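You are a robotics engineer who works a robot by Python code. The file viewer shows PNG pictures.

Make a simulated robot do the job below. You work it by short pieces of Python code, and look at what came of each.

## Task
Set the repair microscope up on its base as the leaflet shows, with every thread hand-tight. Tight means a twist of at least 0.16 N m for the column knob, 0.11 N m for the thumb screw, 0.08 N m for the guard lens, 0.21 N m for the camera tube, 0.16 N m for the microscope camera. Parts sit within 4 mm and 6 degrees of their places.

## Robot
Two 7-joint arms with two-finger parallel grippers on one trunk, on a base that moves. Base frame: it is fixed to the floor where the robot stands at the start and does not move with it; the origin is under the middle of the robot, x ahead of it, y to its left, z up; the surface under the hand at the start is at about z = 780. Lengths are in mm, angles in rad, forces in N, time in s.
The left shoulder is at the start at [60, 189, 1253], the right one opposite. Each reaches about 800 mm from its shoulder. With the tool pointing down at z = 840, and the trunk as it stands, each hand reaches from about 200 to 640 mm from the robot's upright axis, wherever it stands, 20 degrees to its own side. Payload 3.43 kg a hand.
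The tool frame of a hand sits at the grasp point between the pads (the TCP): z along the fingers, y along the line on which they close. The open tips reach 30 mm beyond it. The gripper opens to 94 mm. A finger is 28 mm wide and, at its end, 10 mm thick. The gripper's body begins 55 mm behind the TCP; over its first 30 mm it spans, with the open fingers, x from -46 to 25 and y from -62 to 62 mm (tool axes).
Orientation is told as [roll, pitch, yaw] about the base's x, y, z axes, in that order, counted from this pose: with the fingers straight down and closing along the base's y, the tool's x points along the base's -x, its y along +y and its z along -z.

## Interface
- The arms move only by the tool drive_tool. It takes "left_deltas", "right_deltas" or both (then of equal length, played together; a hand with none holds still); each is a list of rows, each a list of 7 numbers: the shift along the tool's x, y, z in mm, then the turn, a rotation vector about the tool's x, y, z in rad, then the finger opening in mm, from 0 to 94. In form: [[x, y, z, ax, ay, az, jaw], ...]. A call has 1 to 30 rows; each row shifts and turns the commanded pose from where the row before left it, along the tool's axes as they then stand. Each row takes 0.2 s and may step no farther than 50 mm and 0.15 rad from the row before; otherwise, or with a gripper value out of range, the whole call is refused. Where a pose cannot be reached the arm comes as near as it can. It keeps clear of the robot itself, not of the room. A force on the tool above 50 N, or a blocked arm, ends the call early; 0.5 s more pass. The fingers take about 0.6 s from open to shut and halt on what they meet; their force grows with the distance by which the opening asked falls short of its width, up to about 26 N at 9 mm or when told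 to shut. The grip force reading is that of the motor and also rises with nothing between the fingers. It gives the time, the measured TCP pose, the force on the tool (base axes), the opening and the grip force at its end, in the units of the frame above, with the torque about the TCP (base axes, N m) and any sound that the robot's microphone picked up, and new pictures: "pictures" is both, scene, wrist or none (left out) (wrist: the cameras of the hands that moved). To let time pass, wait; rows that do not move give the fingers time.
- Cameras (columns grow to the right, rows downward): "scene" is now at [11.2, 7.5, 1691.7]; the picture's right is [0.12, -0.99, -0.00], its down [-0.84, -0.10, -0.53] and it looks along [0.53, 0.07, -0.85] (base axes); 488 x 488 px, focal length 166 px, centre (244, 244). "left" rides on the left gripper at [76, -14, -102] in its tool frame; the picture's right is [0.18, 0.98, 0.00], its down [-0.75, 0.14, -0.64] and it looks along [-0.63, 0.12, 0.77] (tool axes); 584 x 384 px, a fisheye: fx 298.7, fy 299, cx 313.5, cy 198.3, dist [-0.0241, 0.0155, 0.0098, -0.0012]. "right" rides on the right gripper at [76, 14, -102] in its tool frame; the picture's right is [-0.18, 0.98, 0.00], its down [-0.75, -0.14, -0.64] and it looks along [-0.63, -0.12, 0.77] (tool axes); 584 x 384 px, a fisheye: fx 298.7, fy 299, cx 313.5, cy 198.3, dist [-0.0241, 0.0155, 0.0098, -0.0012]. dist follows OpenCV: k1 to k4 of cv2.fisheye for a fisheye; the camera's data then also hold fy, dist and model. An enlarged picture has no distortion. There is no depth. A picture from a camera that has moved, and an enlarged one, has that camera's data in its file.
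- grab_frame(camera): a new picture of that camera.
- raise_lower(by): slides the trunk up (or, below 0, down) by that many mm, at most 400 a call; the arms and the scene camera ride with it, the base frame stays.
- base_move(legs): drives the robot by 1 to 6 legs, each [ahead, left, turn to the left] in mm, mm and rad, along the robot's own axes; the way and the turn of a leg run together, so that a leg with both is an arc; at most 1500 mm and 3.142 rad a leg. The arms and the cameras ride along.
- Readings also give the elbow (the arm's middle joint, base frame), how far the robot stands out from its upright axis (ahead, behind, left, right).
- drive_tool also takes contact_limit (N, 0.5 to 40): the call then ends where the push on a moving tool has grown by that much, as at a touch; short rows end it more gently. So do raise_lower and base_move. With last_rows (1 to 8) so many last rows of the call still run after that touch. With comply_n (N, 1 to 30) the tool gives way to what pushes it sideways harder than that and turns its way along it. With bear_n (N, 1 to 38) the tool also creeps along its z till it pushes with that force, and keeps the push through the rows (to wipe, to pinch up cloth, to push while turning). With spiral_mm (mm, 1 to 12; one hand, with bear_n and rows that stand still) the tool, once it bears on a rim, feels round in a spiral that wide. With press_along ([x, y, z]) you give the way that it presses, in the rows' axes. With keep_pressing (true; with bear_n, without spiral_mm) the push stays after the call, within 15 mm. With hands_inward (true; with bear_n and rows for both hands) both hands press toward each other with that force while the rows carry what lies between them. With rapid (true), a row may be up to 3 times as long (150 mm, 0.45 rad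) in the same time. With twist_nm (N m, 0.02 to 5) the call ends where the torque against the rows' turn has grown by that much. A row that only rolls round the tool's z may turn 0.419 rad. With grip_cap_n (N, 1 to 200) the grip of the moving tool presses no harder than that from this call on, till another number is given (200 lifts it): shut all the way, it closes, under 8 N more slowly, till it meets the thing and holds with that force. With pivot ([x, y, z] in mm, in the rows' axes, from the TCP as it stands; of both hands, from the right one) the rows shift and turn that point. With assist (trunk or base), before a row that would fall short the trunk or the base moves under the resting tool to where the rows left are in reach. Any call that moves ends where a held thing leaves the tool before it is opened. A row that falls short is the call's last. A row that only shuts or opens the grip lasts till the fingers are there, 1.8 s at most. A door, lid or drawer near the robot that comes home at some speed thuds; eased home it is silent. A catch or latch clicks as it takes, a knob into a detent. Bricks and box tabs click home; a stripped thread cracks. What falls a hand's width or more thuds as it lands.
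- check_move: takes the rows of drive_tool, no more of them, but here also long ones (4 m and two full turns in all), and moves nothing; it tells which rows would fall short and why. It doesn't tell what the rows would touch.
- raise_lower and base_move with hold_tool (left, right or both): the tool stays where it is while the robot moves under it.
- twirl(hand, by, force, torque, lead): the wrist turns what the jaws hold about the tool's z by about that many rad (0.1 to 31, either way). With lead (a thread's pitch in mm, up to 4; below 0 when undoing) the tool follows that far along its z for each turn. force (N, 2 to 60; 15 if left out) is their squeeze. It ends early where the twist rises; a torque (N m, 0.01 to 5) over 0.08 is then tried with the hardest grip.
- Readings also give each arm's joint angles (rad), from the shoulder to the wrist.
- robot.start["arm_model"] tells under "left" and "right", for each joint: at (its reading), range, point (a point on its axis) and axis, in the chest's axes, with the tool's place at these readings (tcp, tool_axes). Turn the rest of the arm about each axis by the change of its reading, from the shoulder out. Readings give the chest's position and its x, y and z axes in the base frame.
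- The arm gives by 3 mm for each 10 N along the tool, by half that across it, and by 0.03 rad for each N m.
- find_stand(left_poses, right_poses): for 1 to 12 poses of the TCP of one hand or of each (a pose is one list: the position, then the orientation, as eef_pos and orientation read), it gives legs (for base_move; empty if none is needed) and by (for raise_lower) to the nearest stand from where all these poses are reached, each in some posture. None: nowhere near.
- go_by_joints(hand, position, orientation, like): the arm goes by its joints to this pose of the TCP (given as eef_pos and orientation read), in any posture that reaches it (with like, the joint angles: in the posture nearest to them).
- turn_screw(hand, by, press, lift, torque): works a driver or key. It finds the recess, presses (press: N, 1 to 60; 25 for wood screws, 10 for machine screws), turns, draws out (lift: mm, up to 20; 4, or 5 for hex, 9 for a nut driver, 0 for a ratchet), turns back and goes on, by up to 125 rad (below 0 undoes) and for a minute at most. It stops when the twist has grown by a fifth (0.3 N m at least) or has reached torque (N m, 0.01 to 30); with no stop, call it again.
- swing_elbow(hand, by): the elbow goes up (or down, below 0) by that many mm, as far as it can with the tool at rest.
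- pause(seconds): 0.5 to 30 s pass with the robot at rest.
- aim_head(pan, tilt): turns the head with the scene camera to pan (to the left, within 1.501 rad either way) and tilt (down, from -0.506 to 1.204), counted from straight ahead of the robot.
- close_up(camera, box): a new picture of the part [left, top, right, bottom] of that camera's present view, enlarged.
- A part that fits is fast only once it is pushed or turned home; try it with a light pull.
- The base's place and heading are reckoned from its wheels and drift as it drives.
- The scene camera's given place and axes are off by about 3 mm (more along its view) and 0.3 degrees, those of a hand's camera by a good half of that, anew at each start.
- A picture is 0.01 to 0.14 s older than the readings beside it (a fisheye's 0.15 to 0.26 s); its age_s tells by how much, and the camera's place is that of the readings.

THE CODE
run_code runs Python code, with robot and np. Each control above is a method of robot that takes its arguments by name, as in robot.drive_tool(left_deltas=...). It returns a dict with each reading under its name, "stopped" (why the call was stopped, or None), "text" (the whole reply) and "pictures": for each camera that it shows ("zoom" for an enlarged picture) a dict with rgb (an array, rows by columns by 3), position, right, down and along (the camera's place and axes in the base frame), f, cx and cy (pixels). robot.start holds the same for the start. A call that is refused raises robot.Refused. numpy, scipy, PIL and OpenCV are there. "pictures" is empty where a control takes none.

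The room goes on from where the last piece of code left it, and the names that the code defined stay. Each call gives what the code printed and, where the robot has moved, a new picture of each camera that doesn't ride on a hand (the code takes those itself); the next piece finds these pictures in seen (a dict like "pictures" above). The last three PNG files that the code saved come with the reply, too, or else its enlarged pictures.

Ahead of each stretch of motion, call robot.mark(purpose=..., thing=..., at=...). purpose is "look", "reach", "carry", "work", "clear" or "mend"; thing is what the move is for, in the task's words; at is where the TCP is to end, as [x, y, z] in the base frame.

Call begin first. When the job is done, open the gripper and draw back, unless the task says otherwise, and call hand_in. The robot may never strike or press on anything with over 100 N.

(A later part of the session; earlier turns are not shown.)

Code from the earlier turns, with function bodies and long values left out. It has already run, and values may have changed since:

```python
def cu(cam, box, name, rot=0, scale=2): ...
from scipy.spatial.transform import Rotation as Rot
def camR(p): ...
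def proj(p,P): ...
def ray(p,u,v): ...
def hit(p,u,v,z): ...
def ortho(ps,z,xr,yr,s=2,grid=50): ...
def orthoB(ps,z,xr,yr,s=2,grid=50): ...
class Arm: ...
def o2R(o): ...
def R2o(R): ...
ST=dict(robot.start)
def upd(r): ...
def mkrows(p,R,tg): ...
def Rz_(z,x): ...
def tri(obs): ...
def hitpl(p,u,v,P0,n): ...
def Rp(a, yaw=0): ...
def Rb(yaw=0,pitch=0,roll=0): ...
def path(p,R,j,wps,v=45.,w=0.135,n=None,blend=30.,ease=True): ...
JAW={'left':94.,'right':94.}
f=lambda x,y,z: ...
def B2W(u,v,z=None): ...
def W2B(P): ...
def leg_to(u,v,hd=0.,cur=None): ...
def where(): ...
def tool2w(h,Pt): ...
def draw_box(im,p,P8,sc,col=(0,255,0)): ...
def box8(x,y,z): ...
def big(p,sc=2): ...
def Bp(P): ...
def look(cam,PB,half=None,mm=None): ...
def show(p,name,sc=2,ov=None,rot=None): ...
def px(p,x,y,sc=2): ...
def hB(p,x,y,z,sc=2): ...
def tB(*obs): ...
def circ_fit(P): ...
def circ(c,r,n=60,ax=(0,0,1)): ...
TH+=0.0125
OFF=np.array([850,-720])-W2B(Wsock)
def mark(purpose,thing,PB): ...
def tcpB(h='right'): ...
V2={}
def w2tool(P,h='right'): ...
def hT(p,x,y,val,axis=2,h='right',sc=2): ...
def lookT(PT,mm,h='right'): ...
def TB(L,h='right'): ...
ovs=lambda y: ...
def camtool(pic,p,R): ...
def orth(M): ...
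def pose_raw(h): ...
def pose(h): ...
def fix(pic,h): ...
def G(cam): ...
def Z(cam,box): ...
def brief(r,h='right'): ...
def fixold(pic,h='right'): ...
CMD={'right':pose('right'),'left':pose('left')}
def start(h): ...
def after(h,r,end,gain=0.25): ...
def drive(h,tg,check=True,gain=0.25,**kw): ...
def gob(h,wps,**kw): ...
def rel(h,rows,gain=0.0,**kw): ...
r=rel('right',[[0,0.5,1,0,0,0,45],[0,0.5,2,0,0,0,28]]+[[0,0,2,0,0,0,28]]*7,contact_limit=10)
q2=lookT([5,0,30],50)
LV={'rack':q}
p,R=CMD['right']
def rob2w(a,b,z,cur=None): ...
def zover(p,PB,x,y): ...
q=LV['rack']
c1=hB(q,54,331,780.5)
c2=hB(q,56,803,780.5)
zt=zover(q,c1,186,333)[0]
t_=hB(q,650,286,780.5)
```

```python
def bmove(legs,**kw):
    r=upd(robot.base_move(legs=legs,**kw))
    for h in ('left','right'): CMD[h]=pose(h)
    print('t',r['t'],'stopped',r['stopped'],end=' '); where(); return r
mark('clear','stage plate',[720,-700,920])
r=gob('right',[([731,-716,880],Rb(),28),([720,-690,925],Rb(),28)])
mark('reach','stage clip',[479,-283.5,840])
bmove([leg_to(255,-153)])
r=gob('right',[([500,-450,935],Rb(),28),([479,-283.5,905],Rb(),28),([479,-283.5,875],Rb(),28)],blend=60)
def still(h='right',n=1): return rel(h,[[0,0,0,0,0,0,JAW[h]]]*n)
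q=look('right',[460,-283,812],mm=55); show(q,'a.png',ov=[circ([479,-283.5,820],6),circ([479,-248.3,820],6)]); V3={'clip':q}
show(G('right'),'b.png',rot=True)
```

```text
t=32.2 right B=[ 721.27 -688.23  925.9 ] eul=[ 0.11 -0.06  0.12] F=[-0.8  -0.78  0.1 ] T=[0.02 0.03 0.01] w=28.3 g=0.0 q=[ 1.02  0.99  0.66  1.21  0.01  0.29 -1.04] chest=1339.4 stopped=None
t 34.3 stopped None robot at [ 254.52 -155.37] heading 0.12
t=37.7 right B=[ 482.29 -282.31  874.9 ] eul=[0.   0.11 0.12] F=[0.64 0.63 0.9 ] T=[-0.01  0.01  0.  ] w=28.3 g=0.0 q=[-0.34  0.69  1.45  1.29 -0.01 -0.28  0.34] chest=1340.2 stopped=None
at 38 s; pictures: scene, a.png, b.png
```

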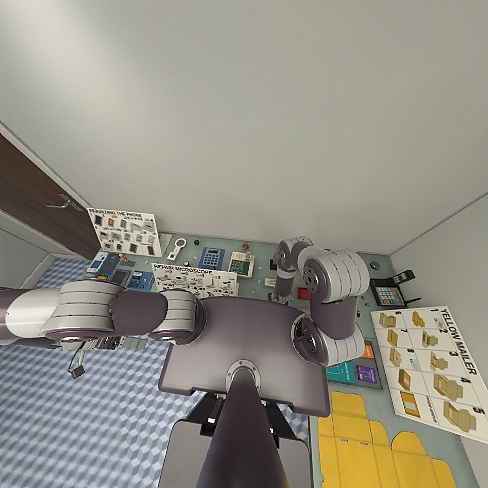

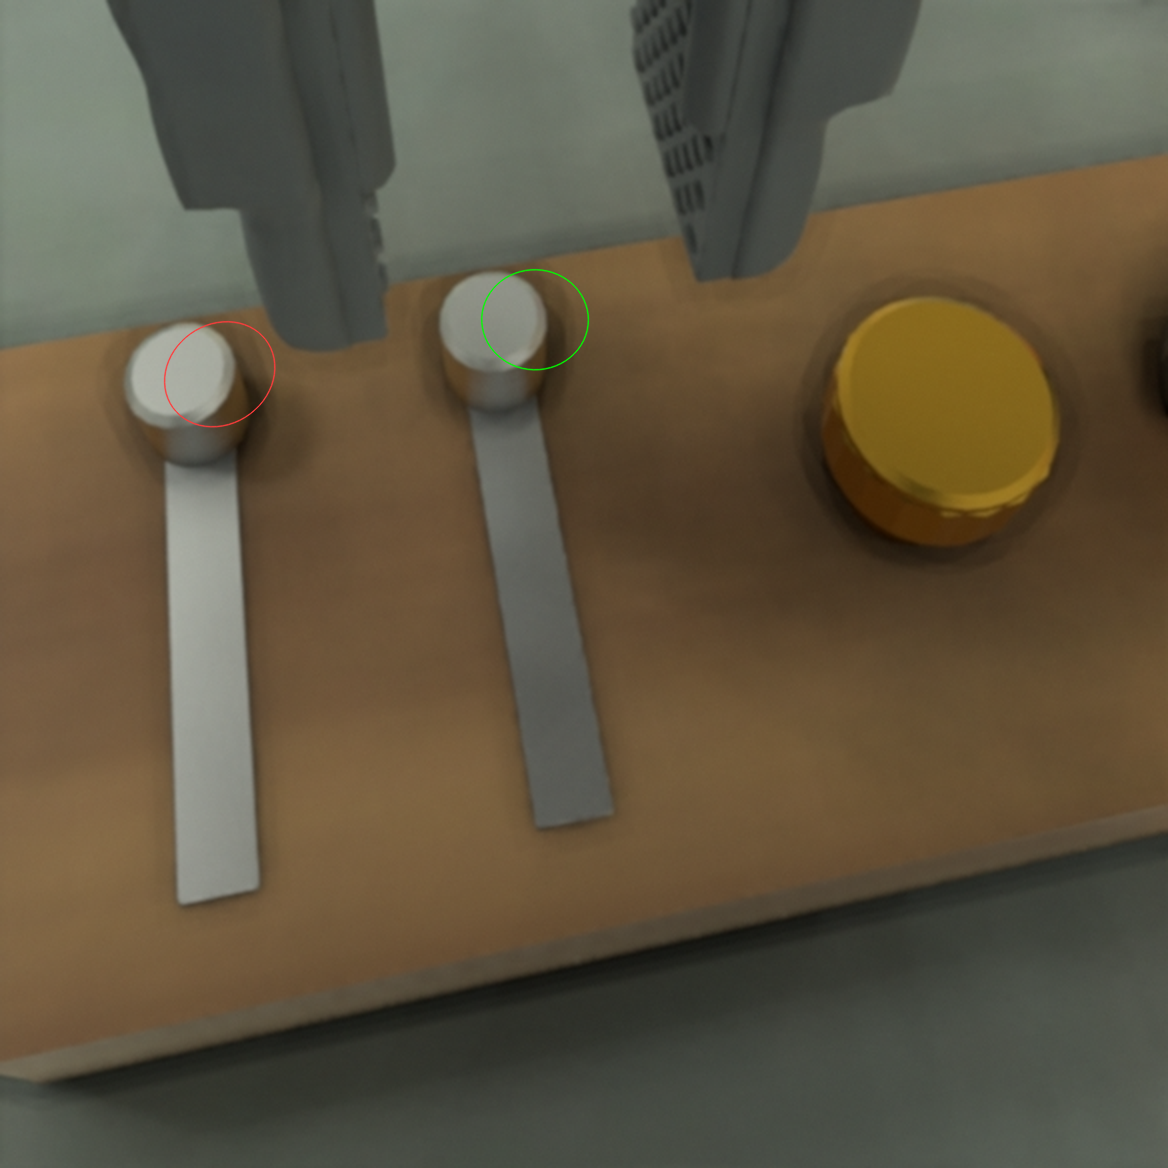

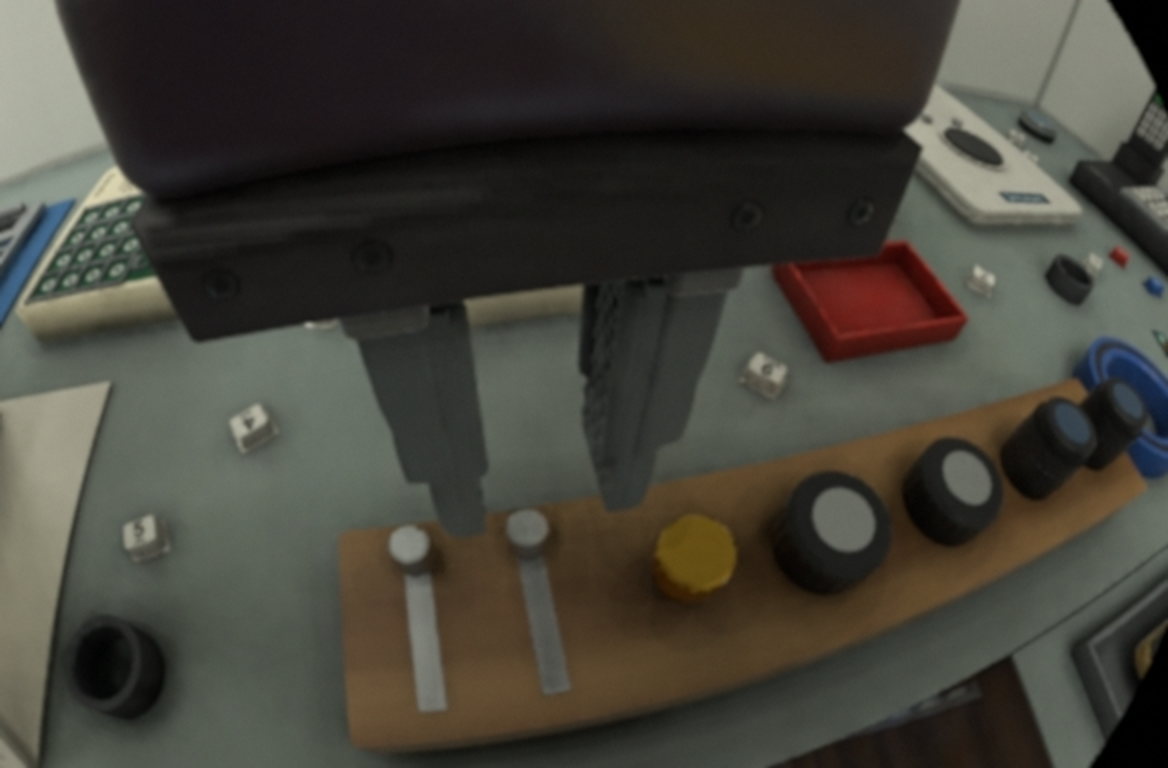

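```python
q=V3['clip']
for nm,hd_,e0,e1 in (('clip2',(493,321),((471,412),(538,402)),((537,828),(613,815))),('clip1',(182,374),((165,464),(236,450)),((179,904),(259,889)))):
    print(nm,hB(q,*hd_,820),'root',(hB(q,*e0[0],809)+hB(q,*e0[1],809))/2,'tip',hB(q,*e1[0],809),hB(q,*e1[1],809),(hB(q,*e1[0],809)+hB(q,*e1[1],809))/2)
print('rack edge',hB(q,0,349,808),hB(q,1168,155,808),hB(q,0,1060,808),hB(q,1168,806,808)); print('thumb',hB(q,945,402,833))
print(tcpB(),W2B(CMD['right'][0]))
V3['knobs']=look('right',[456,-410,820],mm=70); V3['eyep']=look('right',[456,-530,830],mm=70); V3['cup']=look('right',[450,-122,790],mm=45)
show(V3['knobs'],'a.png'); show(V3['eyep'],'b.png'); show(V3['cup'],'c.png')
```

```text
clip2 [ 479.57 -278.8   820.  ] root [ 473.96 -279.    809.  ] tip [ 431.83 -274.94  809.  ] [ 431.56 -282.47  809.  ] [ 431.69 -278.71  809.  ]
clip1 [ 479.64 -244.2   820.  ] root [ 474.47 -244.17  809.  ] tip [ 431.84 -240.33  809.  ] [ 431.68 -247.89  809.  ] [ 431.76 -244.11  809.  ]
rack edge [ 492.26 -221.01  808.  ] [ 491.94 -370.15  808.  ] [ 422.91 -223.83  808.  ] [ 422.51 -336.79  808.  ]
thumb [ 456.96 -320.86  833.  ]
[ 481.83 -282.49  875.62] [ 479.71 -283.25  875.15]
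at 38 s; pictures: a.png, b.png, c.png
```

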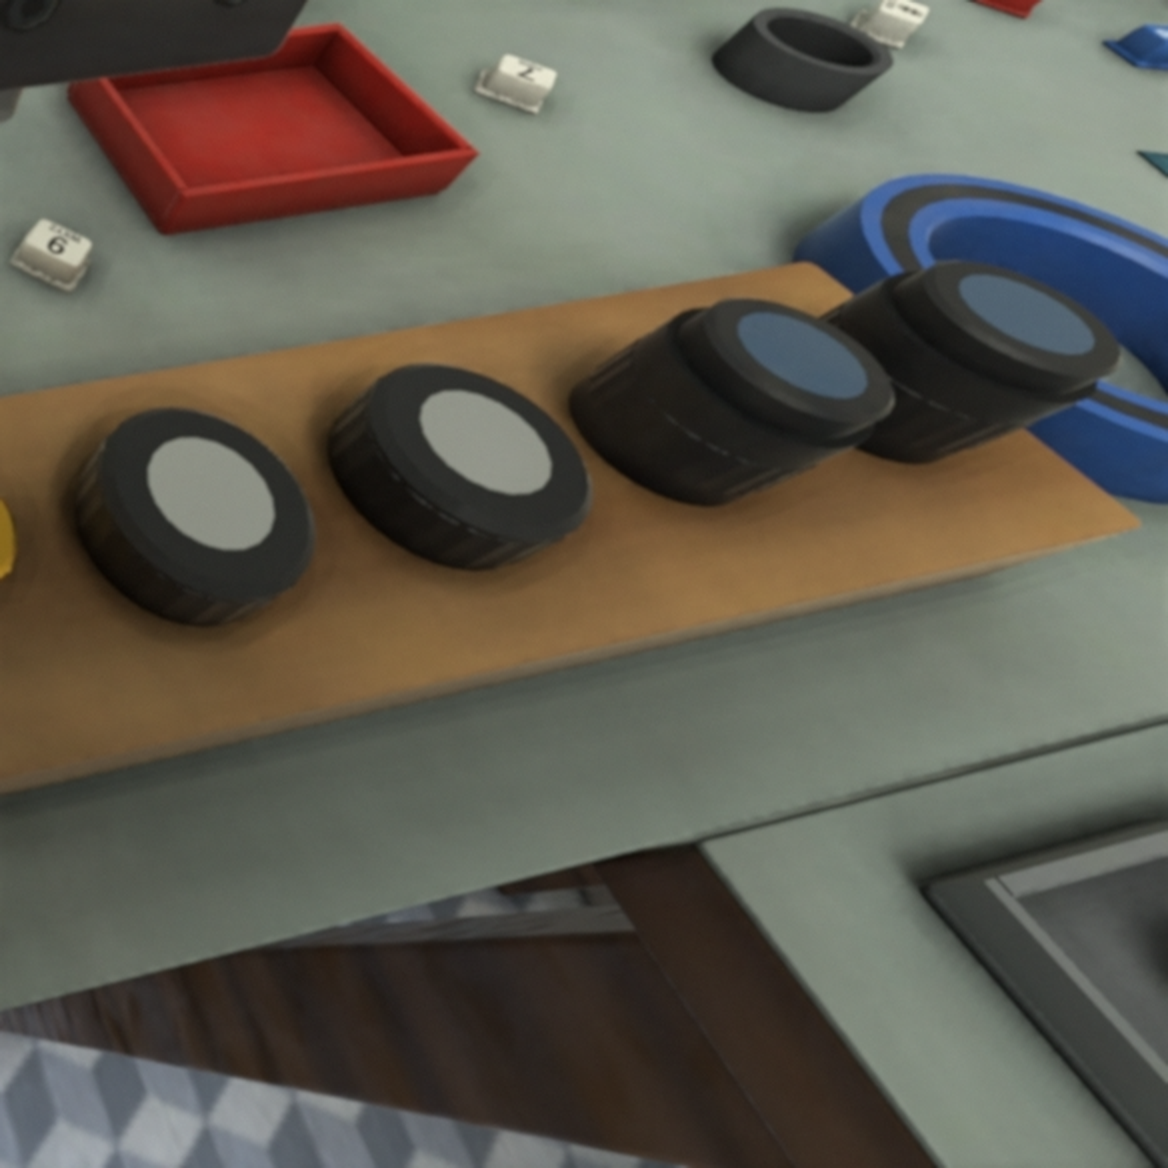

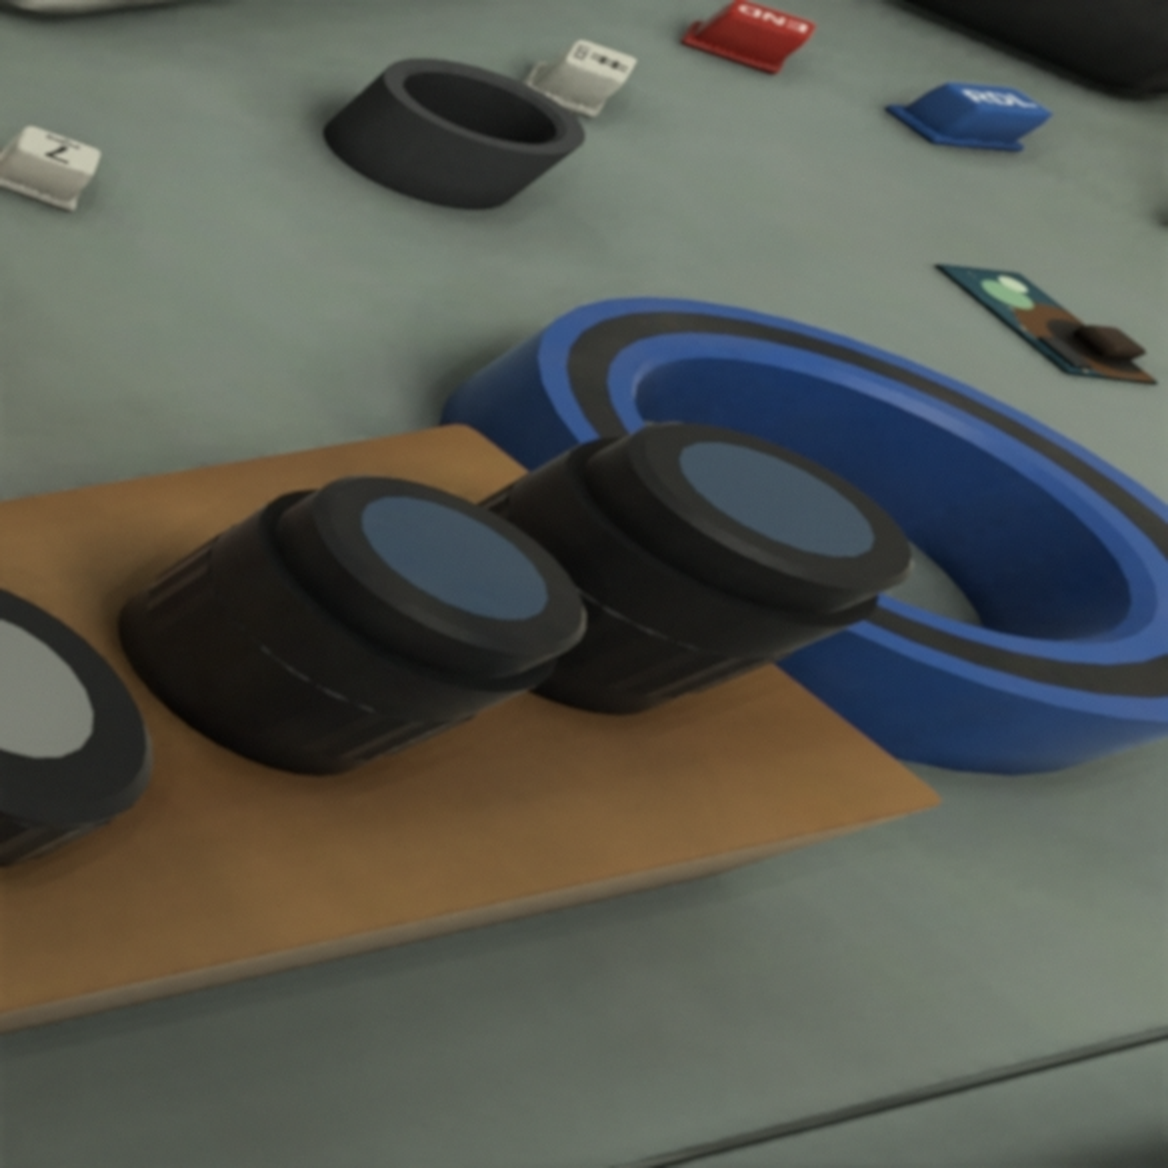

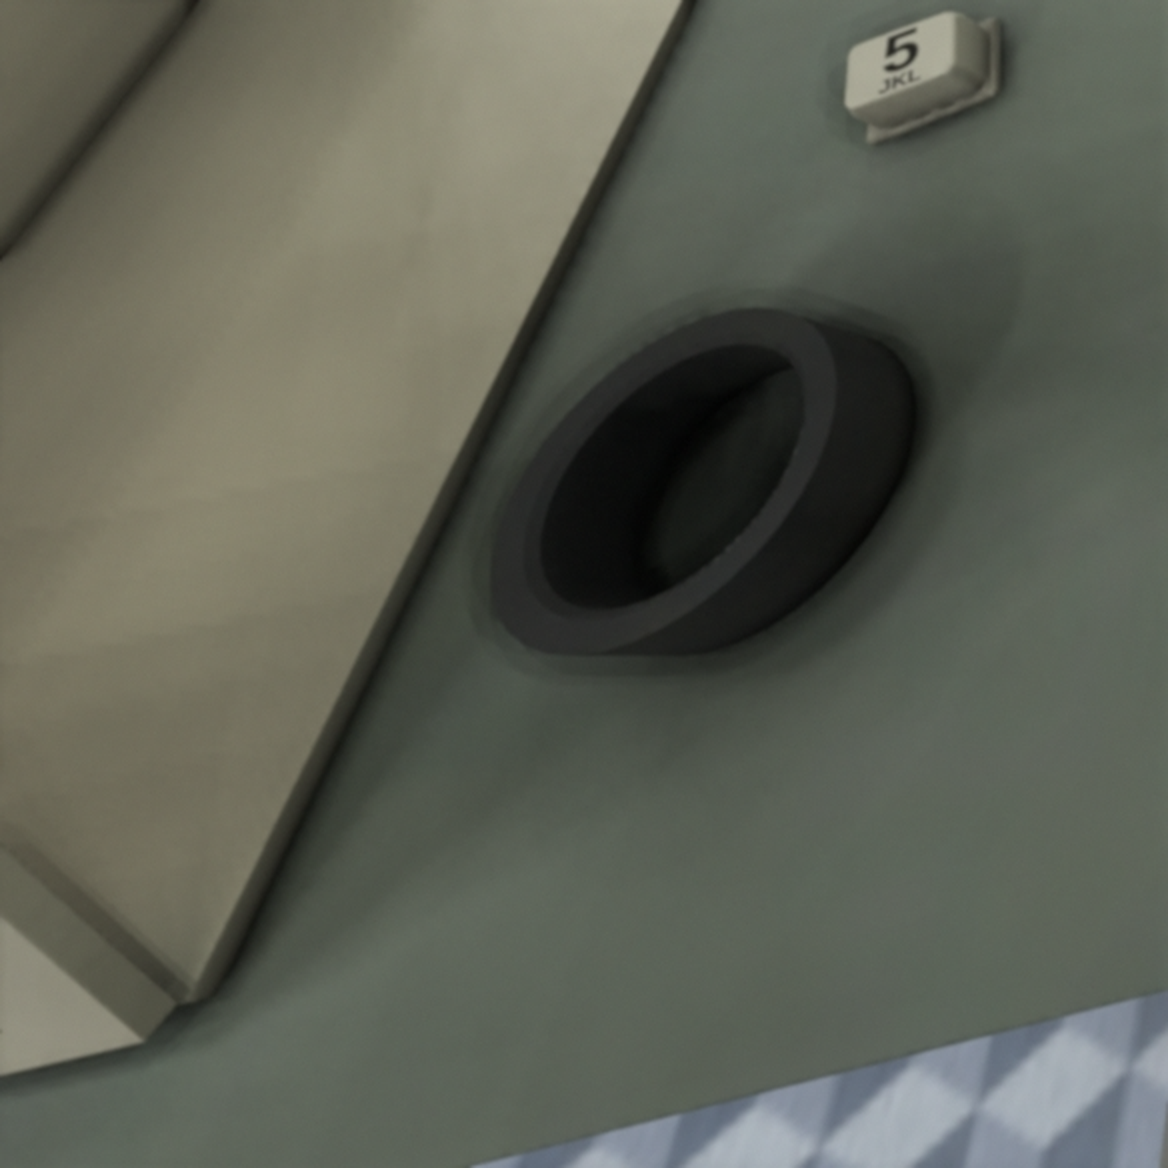

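```python
r=gob('right',[([479,-279.3,858],Rb(),22),([479,-279.3,841],Rb(),22)],n=5); 
q=lookT([0,0,25],28); show(q,'a.png',ov=[TB(circ([0,0,21],6))]); print(tcpB())
```

```text
t=39.3 right B=[ 479.56 -279.79  841.5 ] eul=[-0.4   0.17  0.12] F=[0.67 0.09 0.2 ] T=[ 0.04 -0.    0.01] w=22.4 g=0.1 q=[-0.36  0.86  1.42  1.15  0.01 -0.28  0.35] chest=1340.2 stopped=None
[ 479.56 -280.34  841.48]
at 39 s; pictures: scene, a.png
```

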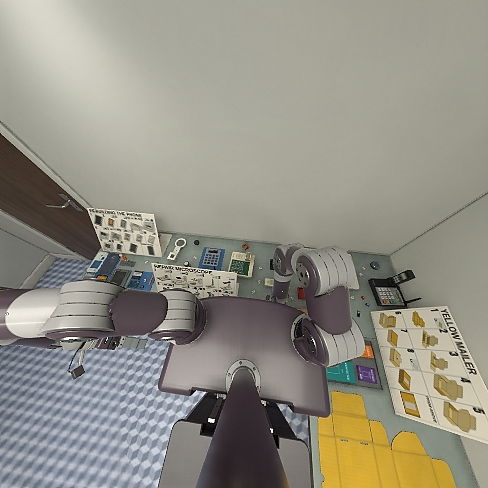

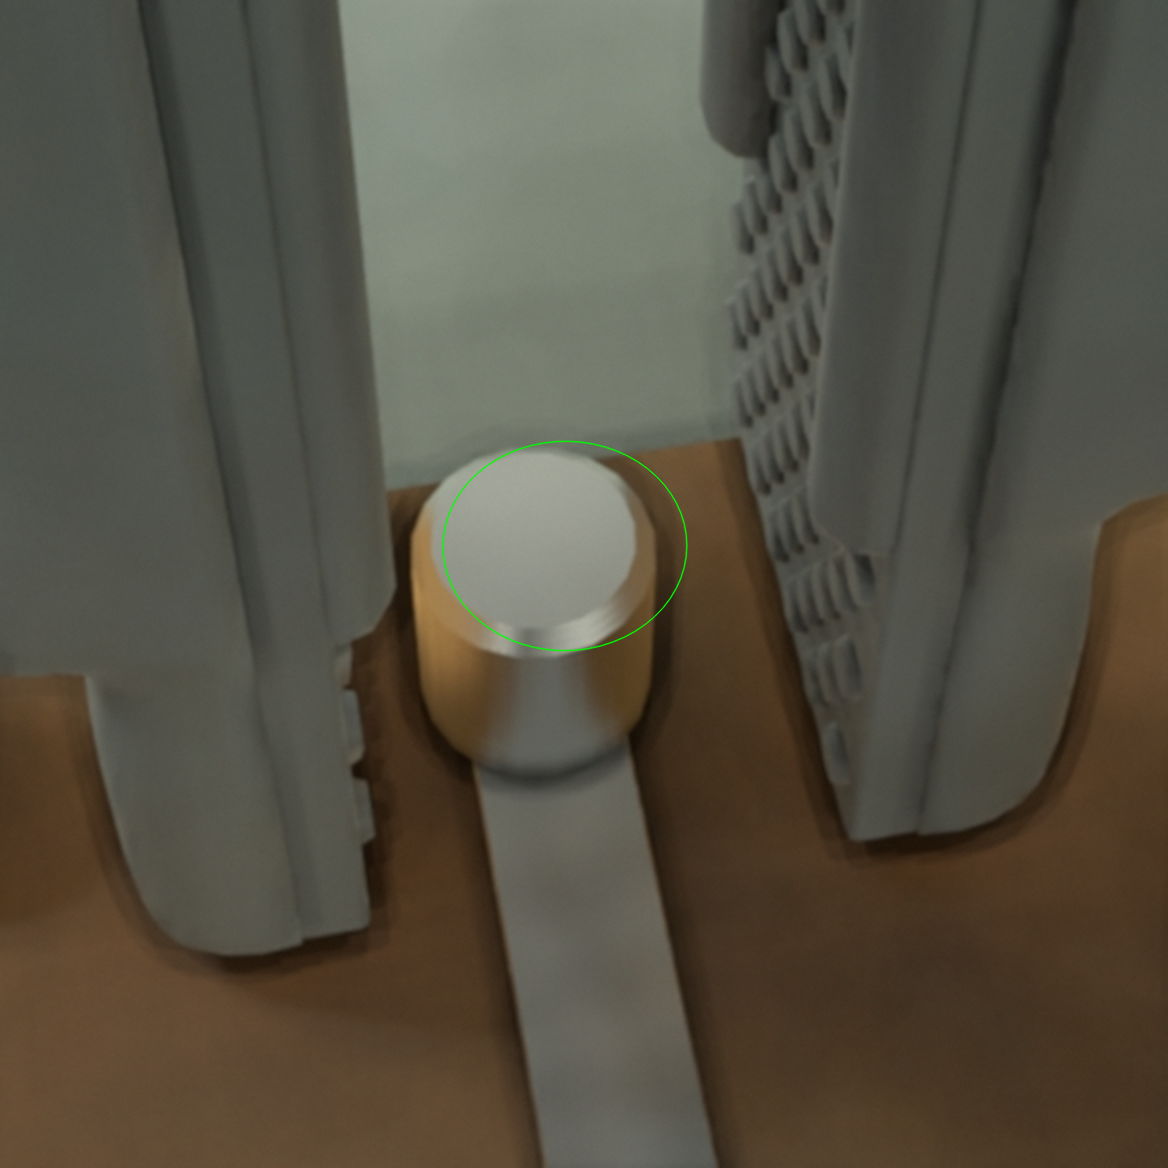

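```python
r=rel('right',[[0,1.4,0.5,0,0,0,17],[0,0,0,0,0,0,0]])
mark('carry','stage clip',[780,-738.5,835])
r=rel('right',[[0,0,-4,0,0,0,0],[0,0,-8,0,0,0,0],[0,0,-14,0,0,0,0]])
q=lookT([10,0,28],40); show(q,'a.png',ov=[TB(circ([0,0,21],5))]); V3['cliph']=q
```

```text
t=40.0 right B=[ 478.89 -277.44  840.  ] eul=[-0.4   0.17  0.12] F=[-0.25  0.19  0.5 ] T=[-0.01 -0.01  0.01] w=10.7 g=25.9 q=[-0.37  0.86  1.42  1.15  0.01 -0.28  0.36] chest=1340.2 stopped=None
t=41.0 right B=[ 478.37 -278.63  865.8 ] eul=[-0.4   0.17  0.12] F=[-0.41  0.04 -0.4 ] T=[-0.02 -0.03 -0.02] w=10.7 g=26.1 q=[-0.37  0.74  1.44  1.25  0.01 -0.28  0.36] chest=1340.2 stopped=None
at 41 s; pictures: scene, a.png
```

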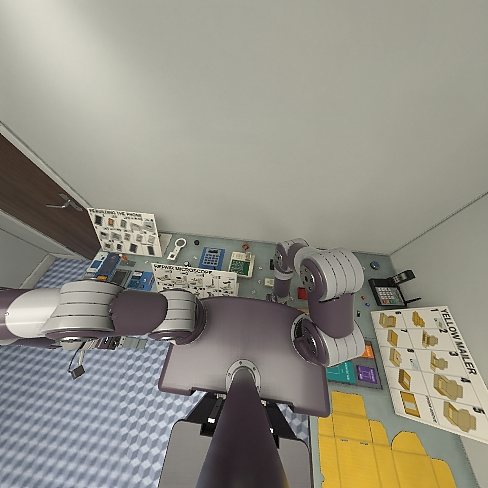

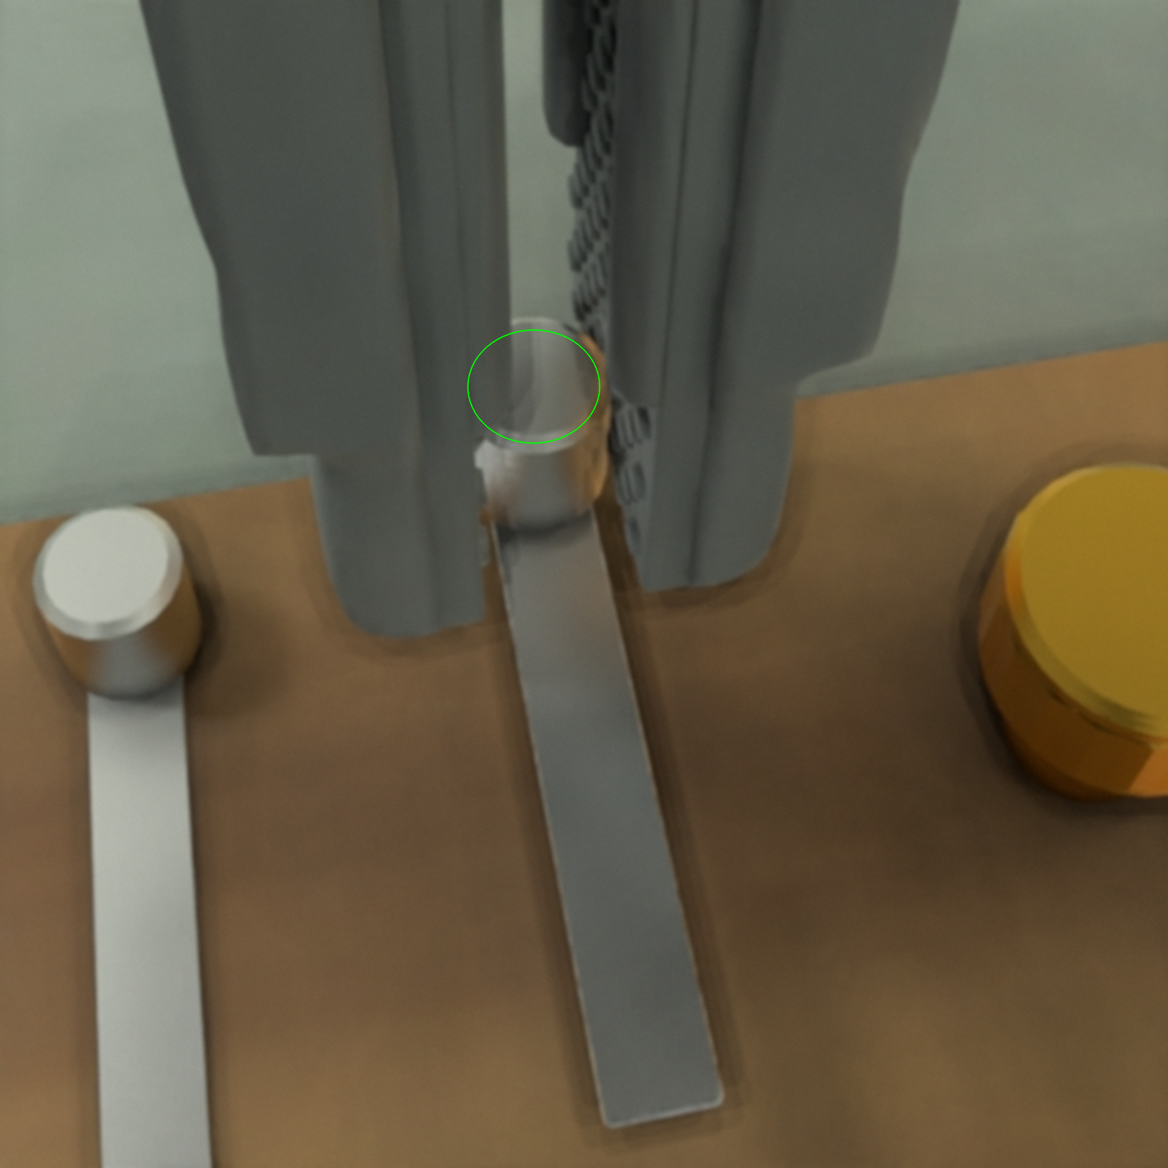

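```python
q=V3['cliph']; print(hT(q,606,1128,31.3),hT(q,723,1103,31.3),hT(q,497,530,31.3),hT(q,596,510,31.3))
r=gob('right',[([485,-300,915],Rb(),0),([560,-620,925],Rb(),0),([594,-738,905],Rb(),0)],blend=60)
bmove([leg_to(440,-155)])
p=tcpB(); print(p)
q=look('right',[770,-716,802],mm=65); show(q,'a.png',ov=[circ([733,-716.3,800],35),circ([779.5,-694,802],6),circ([779.5,-738.4,802],6)])
```

```text
[48.65  4.26 31.3 ] [48.61 -3.4  31.3 ] [ 6.07  4.07 31.3 ] [ 5.79 -3.84 31.3 ]
t=44.0 right B=[ 593.78 -735.89  903.6 ] eul=[0.11 0.   0.06] F=[0.03 0.09 0.5 ] T=[-0.01 -0.03  0.  ] w=10.7 g=25.5 q=[ 0.96  1.28  0.54  0.71  0.    0.62 -0.96] chest=1337.2 stopped=None
t 46.1 stopped None robot at [ 440.68 -153.21] heading -0.17
[ 776.82 -735.88  903.16]
at 46 s; pictures: scene, a.png
```

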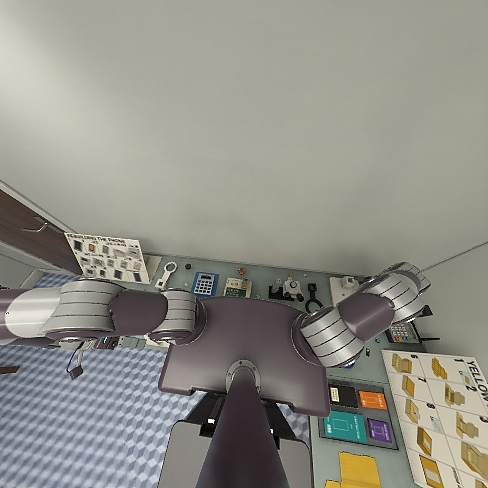

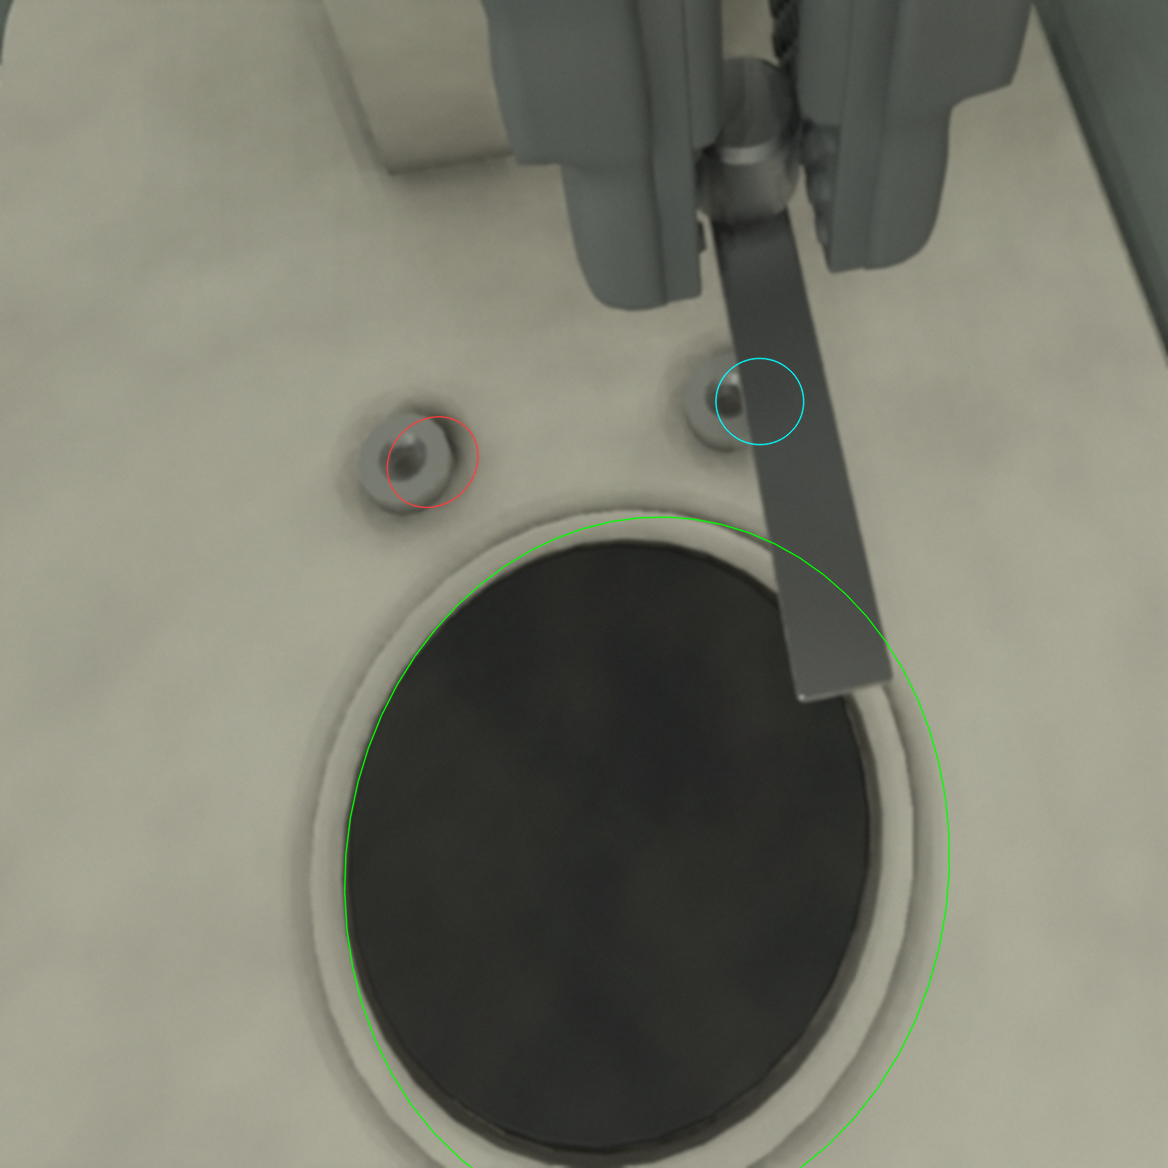

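```python
h1=hB(q,404,457,802); h2=hB(q,728,398,802); print(h1,h2)
print(circ_fit([hB(q,*a,800) for a in ((311,880),(350,690),(470,558),(630,511),(750,531),(900,740),(912,850),(865,1030),(770,1140),(400,1125))]))
def anchor(meas,true):
    global OFF
    OFF=OFF+(np.array(true[:2])-np.array(meas[:2])); print('OFF',OFF)
anchor((h1+h2)/2,[779.5,-716.2])
r=gob('right',[([780,-738.3,875],Rb(),0),([780,-738.3,849],Rb(),0)],n=6)
q=look('right',[775,-716,802],mm=42); show(q,'a.png',ov=[circ([733,-716.3,800],35),circ([779.5,-694,802],6),circ([779.5,-738.4,802],6)]); print(tcpB())
```

```text
[ 780.78 -690.25  802.  ] [ 780.68 -734.19  802.  ]
(array([ 735.14, -712.34]), np.float64(35.06009042579851), np.float64(0.6693705871262665))
OFF [11.96  8.34]
t=48.4 right B=[ 779.42 -736.9   849.2 ] eul=[ 0.11 -0.06 -0.11] F=[ 0.75 -0.58 -0.6 ] T=[-0.   -0.01 -0.01] w=10.7 g=25.9 q=[ 0.95  1.54  0.42  0.55  0.    0.64 -0.95] chest=1336.8 stopped=None
[ 778.87 -737.22  849.17]
at 48 s; pictures: scene, a.png
```

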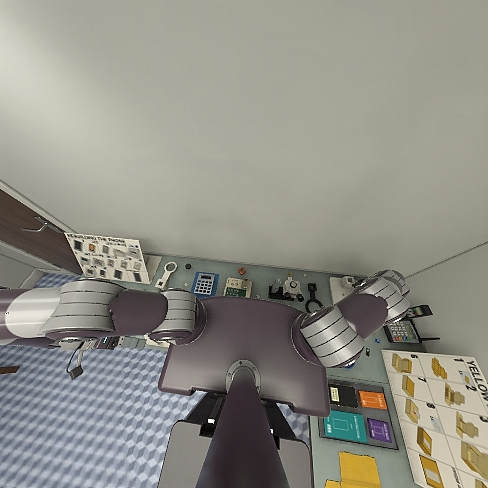

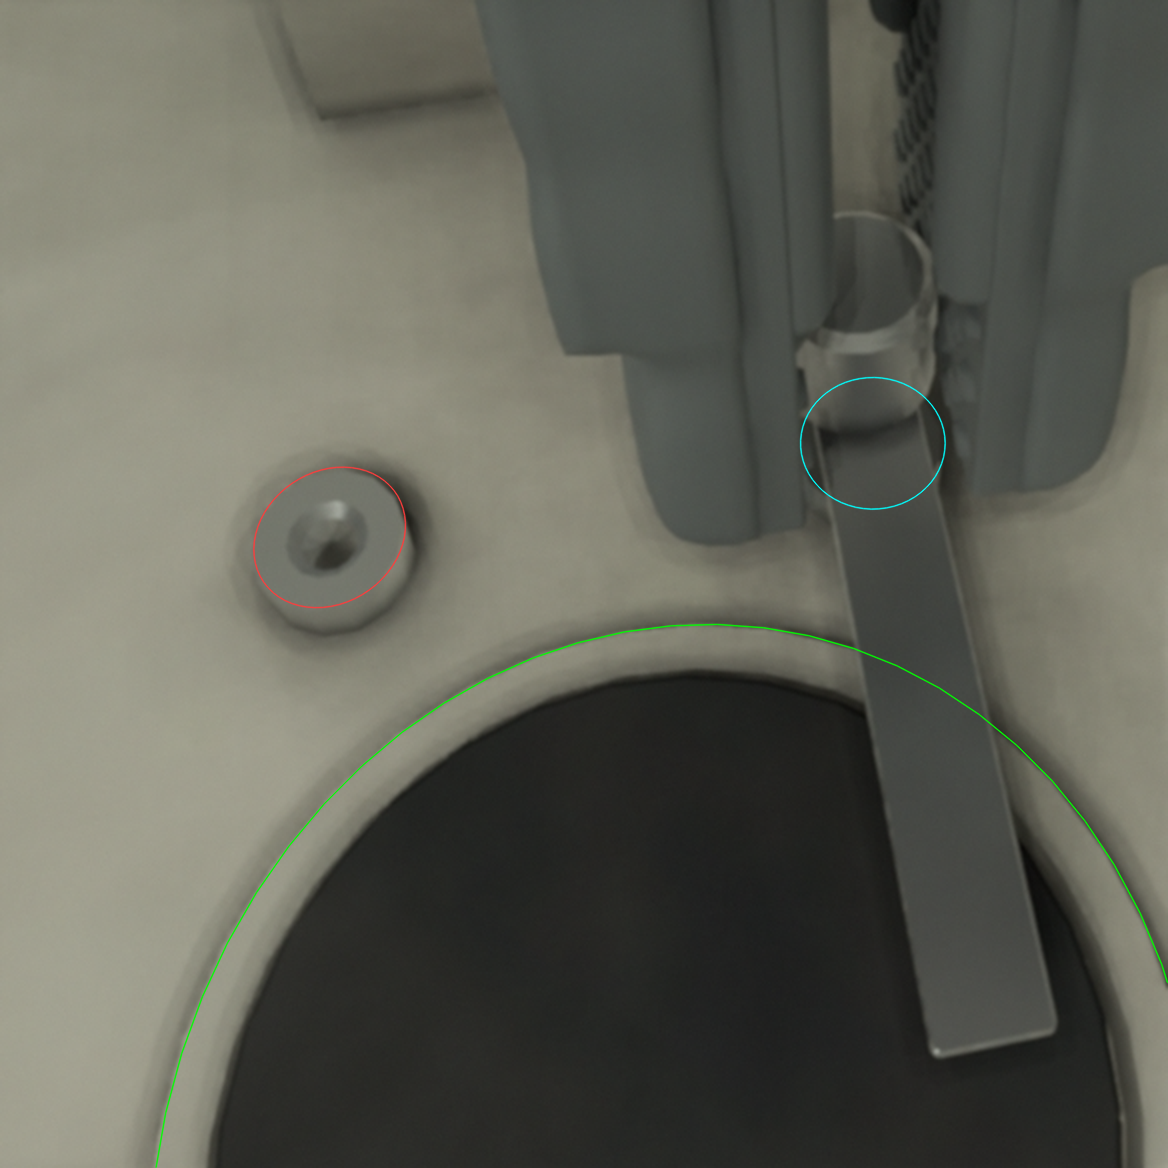

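```python
def nudge(h,dB,n=1,jaw=None):
    "rows for a bench-frame shift"
    p,R=CMD[h]; d=R.T@Rot.from_euler('z',TH).apply(np.array(dB,float))/n
    return [list(d)+[0,0,0,JAW[h] if jaw is None else jaw]]*n
r=rel('right',nudge('right',[1,-0.8,-2])+nudge('right',[0,0,-17],9),contact_limit=6); print(tcpB())
q=look('right',[765,-725,802],mm=45); show(q,'a.png',ov=[circ([779.5,-694,802],6)])
```

```text
t=50.9 right B=[ 780.12 -739.78  834.7 ] eul=[0.17 0.   0.06] F=[0.83 0.56 1.9 ] T=[-0.01  0.04  0.05] w=10.7 g=26.2 q=[ 0.95  1.63  0.36  0.49  0.    0.67 -0.95] chest=1337.1 stopped=stopped in row 10 (right hand): the force on the tool changed by as much as was asked; the commanded pose now lies on the row's line, as far along as the tool got
[ 779.96 -739.16  835.85]
at 51 s; pictures: scene, a.png
```

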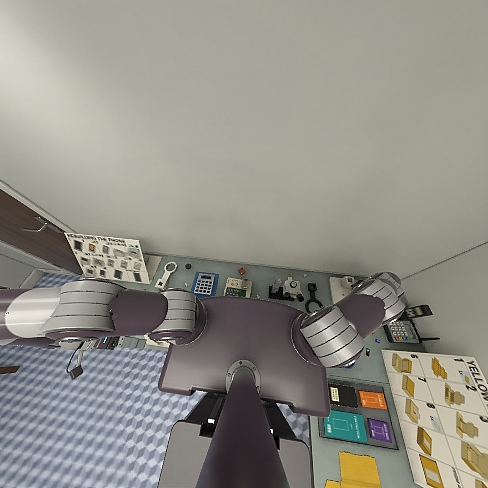

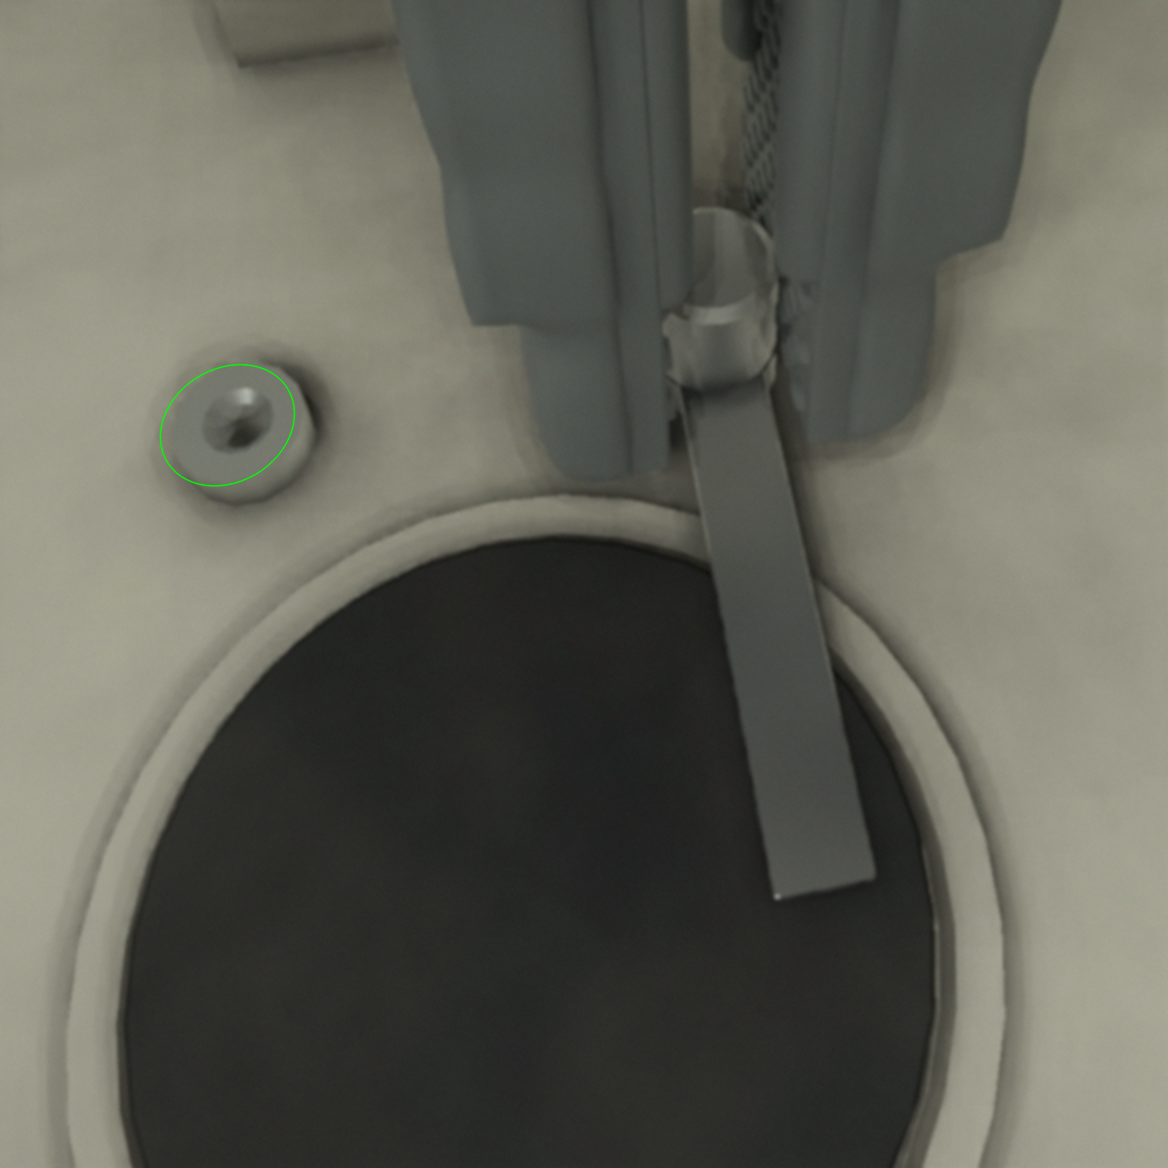

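```python
mark('work','stage clip',[780,-738.5,834])
r=rel('right',[[0,0,0,0,0,0,0]]*5,bear_n=12); print(r['text'].split('\n')[-3:]); print(tcpB())
```

```text
t=52.1 right B=[ 780.12 -739.78  834.6 ] eul=[ 0.06  0.   -0.11] F=[-1.28  1.82 11.9 ] T=[ 0.05  0.08 -0.01] w=10.7 g=26.2 q=[ 0.95  1.64  0.34  0.48 -0.    0.68 -0.95] chest=1336.0 stopped=None
    left_mean force : [0.04, 0.08, -0.06]
    right_mean force : [-1.37, 0.78, 9.81]
['chest position: [454.8, -14.8, 1336.0]', 'chest axes: [[0.9452, 0.3264, 0.0008], [-0.3264, 0.9452, -0.0014], [-0.0012, 0.001, 1.0]]', 'head pan, tilt: [0.122, 1.007]']
[ 779.97 -739.15  835.8 ]
at 52 s; pictures: scene
```

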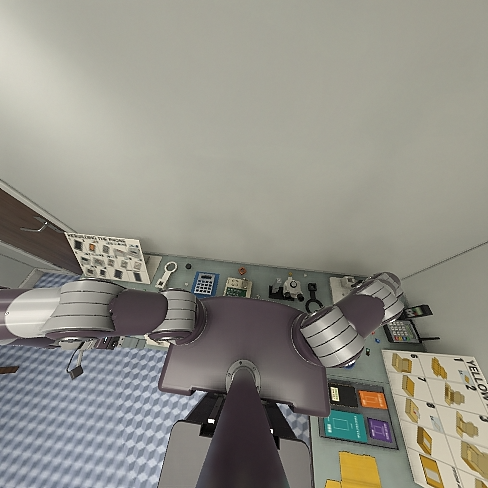

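```python
r=rel('right',[[0,0,-1,0,0,0,0]]*2+[[0,0,0,0,0,0,0]]*3); print(tcpB())
```

```text
t=53.2 right B=[ 780.15 -739.69  834.6 ] eul=[-0.06 -0.11 -0.11] F=[-1.12 -1.1   6.  ] T=[-0.05  0.06  0.01] w=10.7 g=25.5 q=[ 0.95  1.63  0.36  0.49 -0.    0.66 -0.95] chest=1336.6 stopped=None
    left_mean force : [-0.13, -0.01, 0.01]
    right_mean force : [-0.21, -1.01, 5.3]
[ 780.03 -738.66  835.77]
at 53 s; pictures: scene
```

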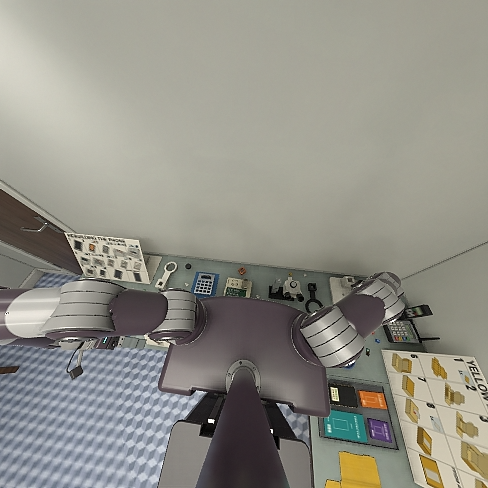

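```python
r=rel('right',[[0,0,-1.4,0,0,0,0]]*2+[[0,0,0,0,0,0,0]]*3); print(tcpB())
```

```text
(off commanded by [-0.05  0.67 -4.83] )
t=54.3 right B=[ 779.99 -739.53  834.6 ] eul=[-0.06 -0.11 -0.11] F=[-0.47 -2.9   1.1 ] T=[-0.07  0.01  0.02] w=10.7 g=26.0 q=[ 0.95  1.62  0.36  0.5  -0.    0.66 -0.95] chest=1338.0 stopped=None
    left_mean force : [0.04, -0.32, -0.19]
    right_mean force : [-0.17, -1.7, 1.29]
[ 779.92 -738.48  835.76]
at 54 s; pictures: scene
```

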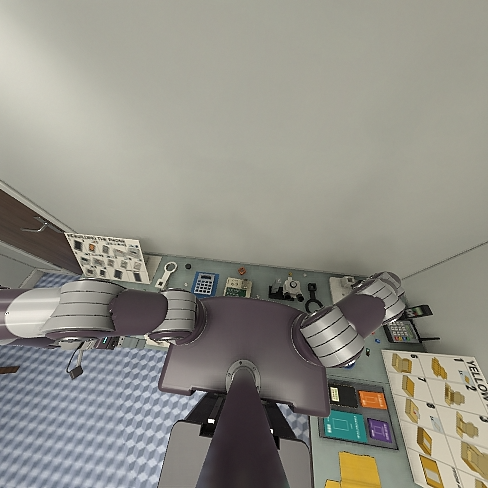

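```python
r=rel('right',[[0,0,-1.25,0,0,0,0]]*2+[[0,0,0,0,0,0,0]]*3); print(tcpB())
```

```text
(off commanded by [ 0.23  0.53 -6.31] )
t=55.4 right B=[ 780.41 -738.93  836.  ] eul=[-0.06  0.11 -0.11] F=[-2.34 -3.42 -0.5 ] T=[-0.06  0.07  0.  ] w=10.7 g=26.6 q=[ 0.95  1.61  0.37  0.5  -0.01  0.66 -0.94] chest=1337.5 stopped=None
    left_mean force : [0.02, 0.19, -0.1]
    right_mean force : [-0.89, -4.15, -1.27]
[ 780.2  -738.62  836.79]
at 55 s; pictures: scene
```

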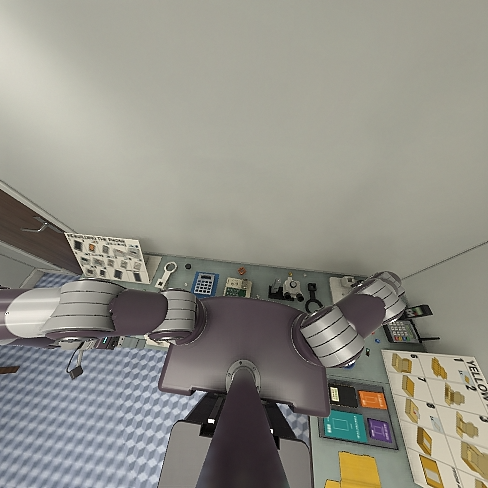

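```python
CMD['right']=pose('right')
r=rel('right',[[0,-0.5,1.5,0,0,0,0]]+[[0,0,1.5,0,0,0,0]]*7,contact_limit=14); print(tcpB())
mark('clear','stage clip',[760,-720,905])
r=rel('right',[[0,0,0,0,0,0,24],[0,0,-8,0,0,0,24],[0,0,-14,0,0,0,24]])
q=look('right',[760,-725,802],mm=50); show(q,'a.png',ov=[circ([779.5,-694,802],6),circ([779.5,-738,815],5),[[779.5,-738,804],[731.5,-738,804]]])
```

```text
t=57.3 right B=[ 780.92 -738.69  835.1 ] eul=[0.11 0.23 0.01] F=[-2.18  0.43  3.9 ] T=[ 0.01  0.06 -0.02] w=10.7 g=26.4 q=[ 0.95  1.64  0.34  0.49 -0.    0.68 -0.95] chest=1336.5 stopped=stopped in row 7 (right hand): the force on the tool changed by as much as was asked; the commanded pose now lies on the row's line, as far along as the tool got
[ 780.86 -739.12  835.43]
t=59.5 right B=[ 779.89 -739.81  855.5 ] eul=[0.   0.   0.01] F=[-0.01 -0.63 -0.3 ] T=[0.04 0.01 0.01] w=24.7 g=0.0 q=[ 0.95  1.51  0.42  0.56  0.    0.64 -0.95] chest=1337.0 stopped=None
at 59 s; pictures: scene, a.png
```

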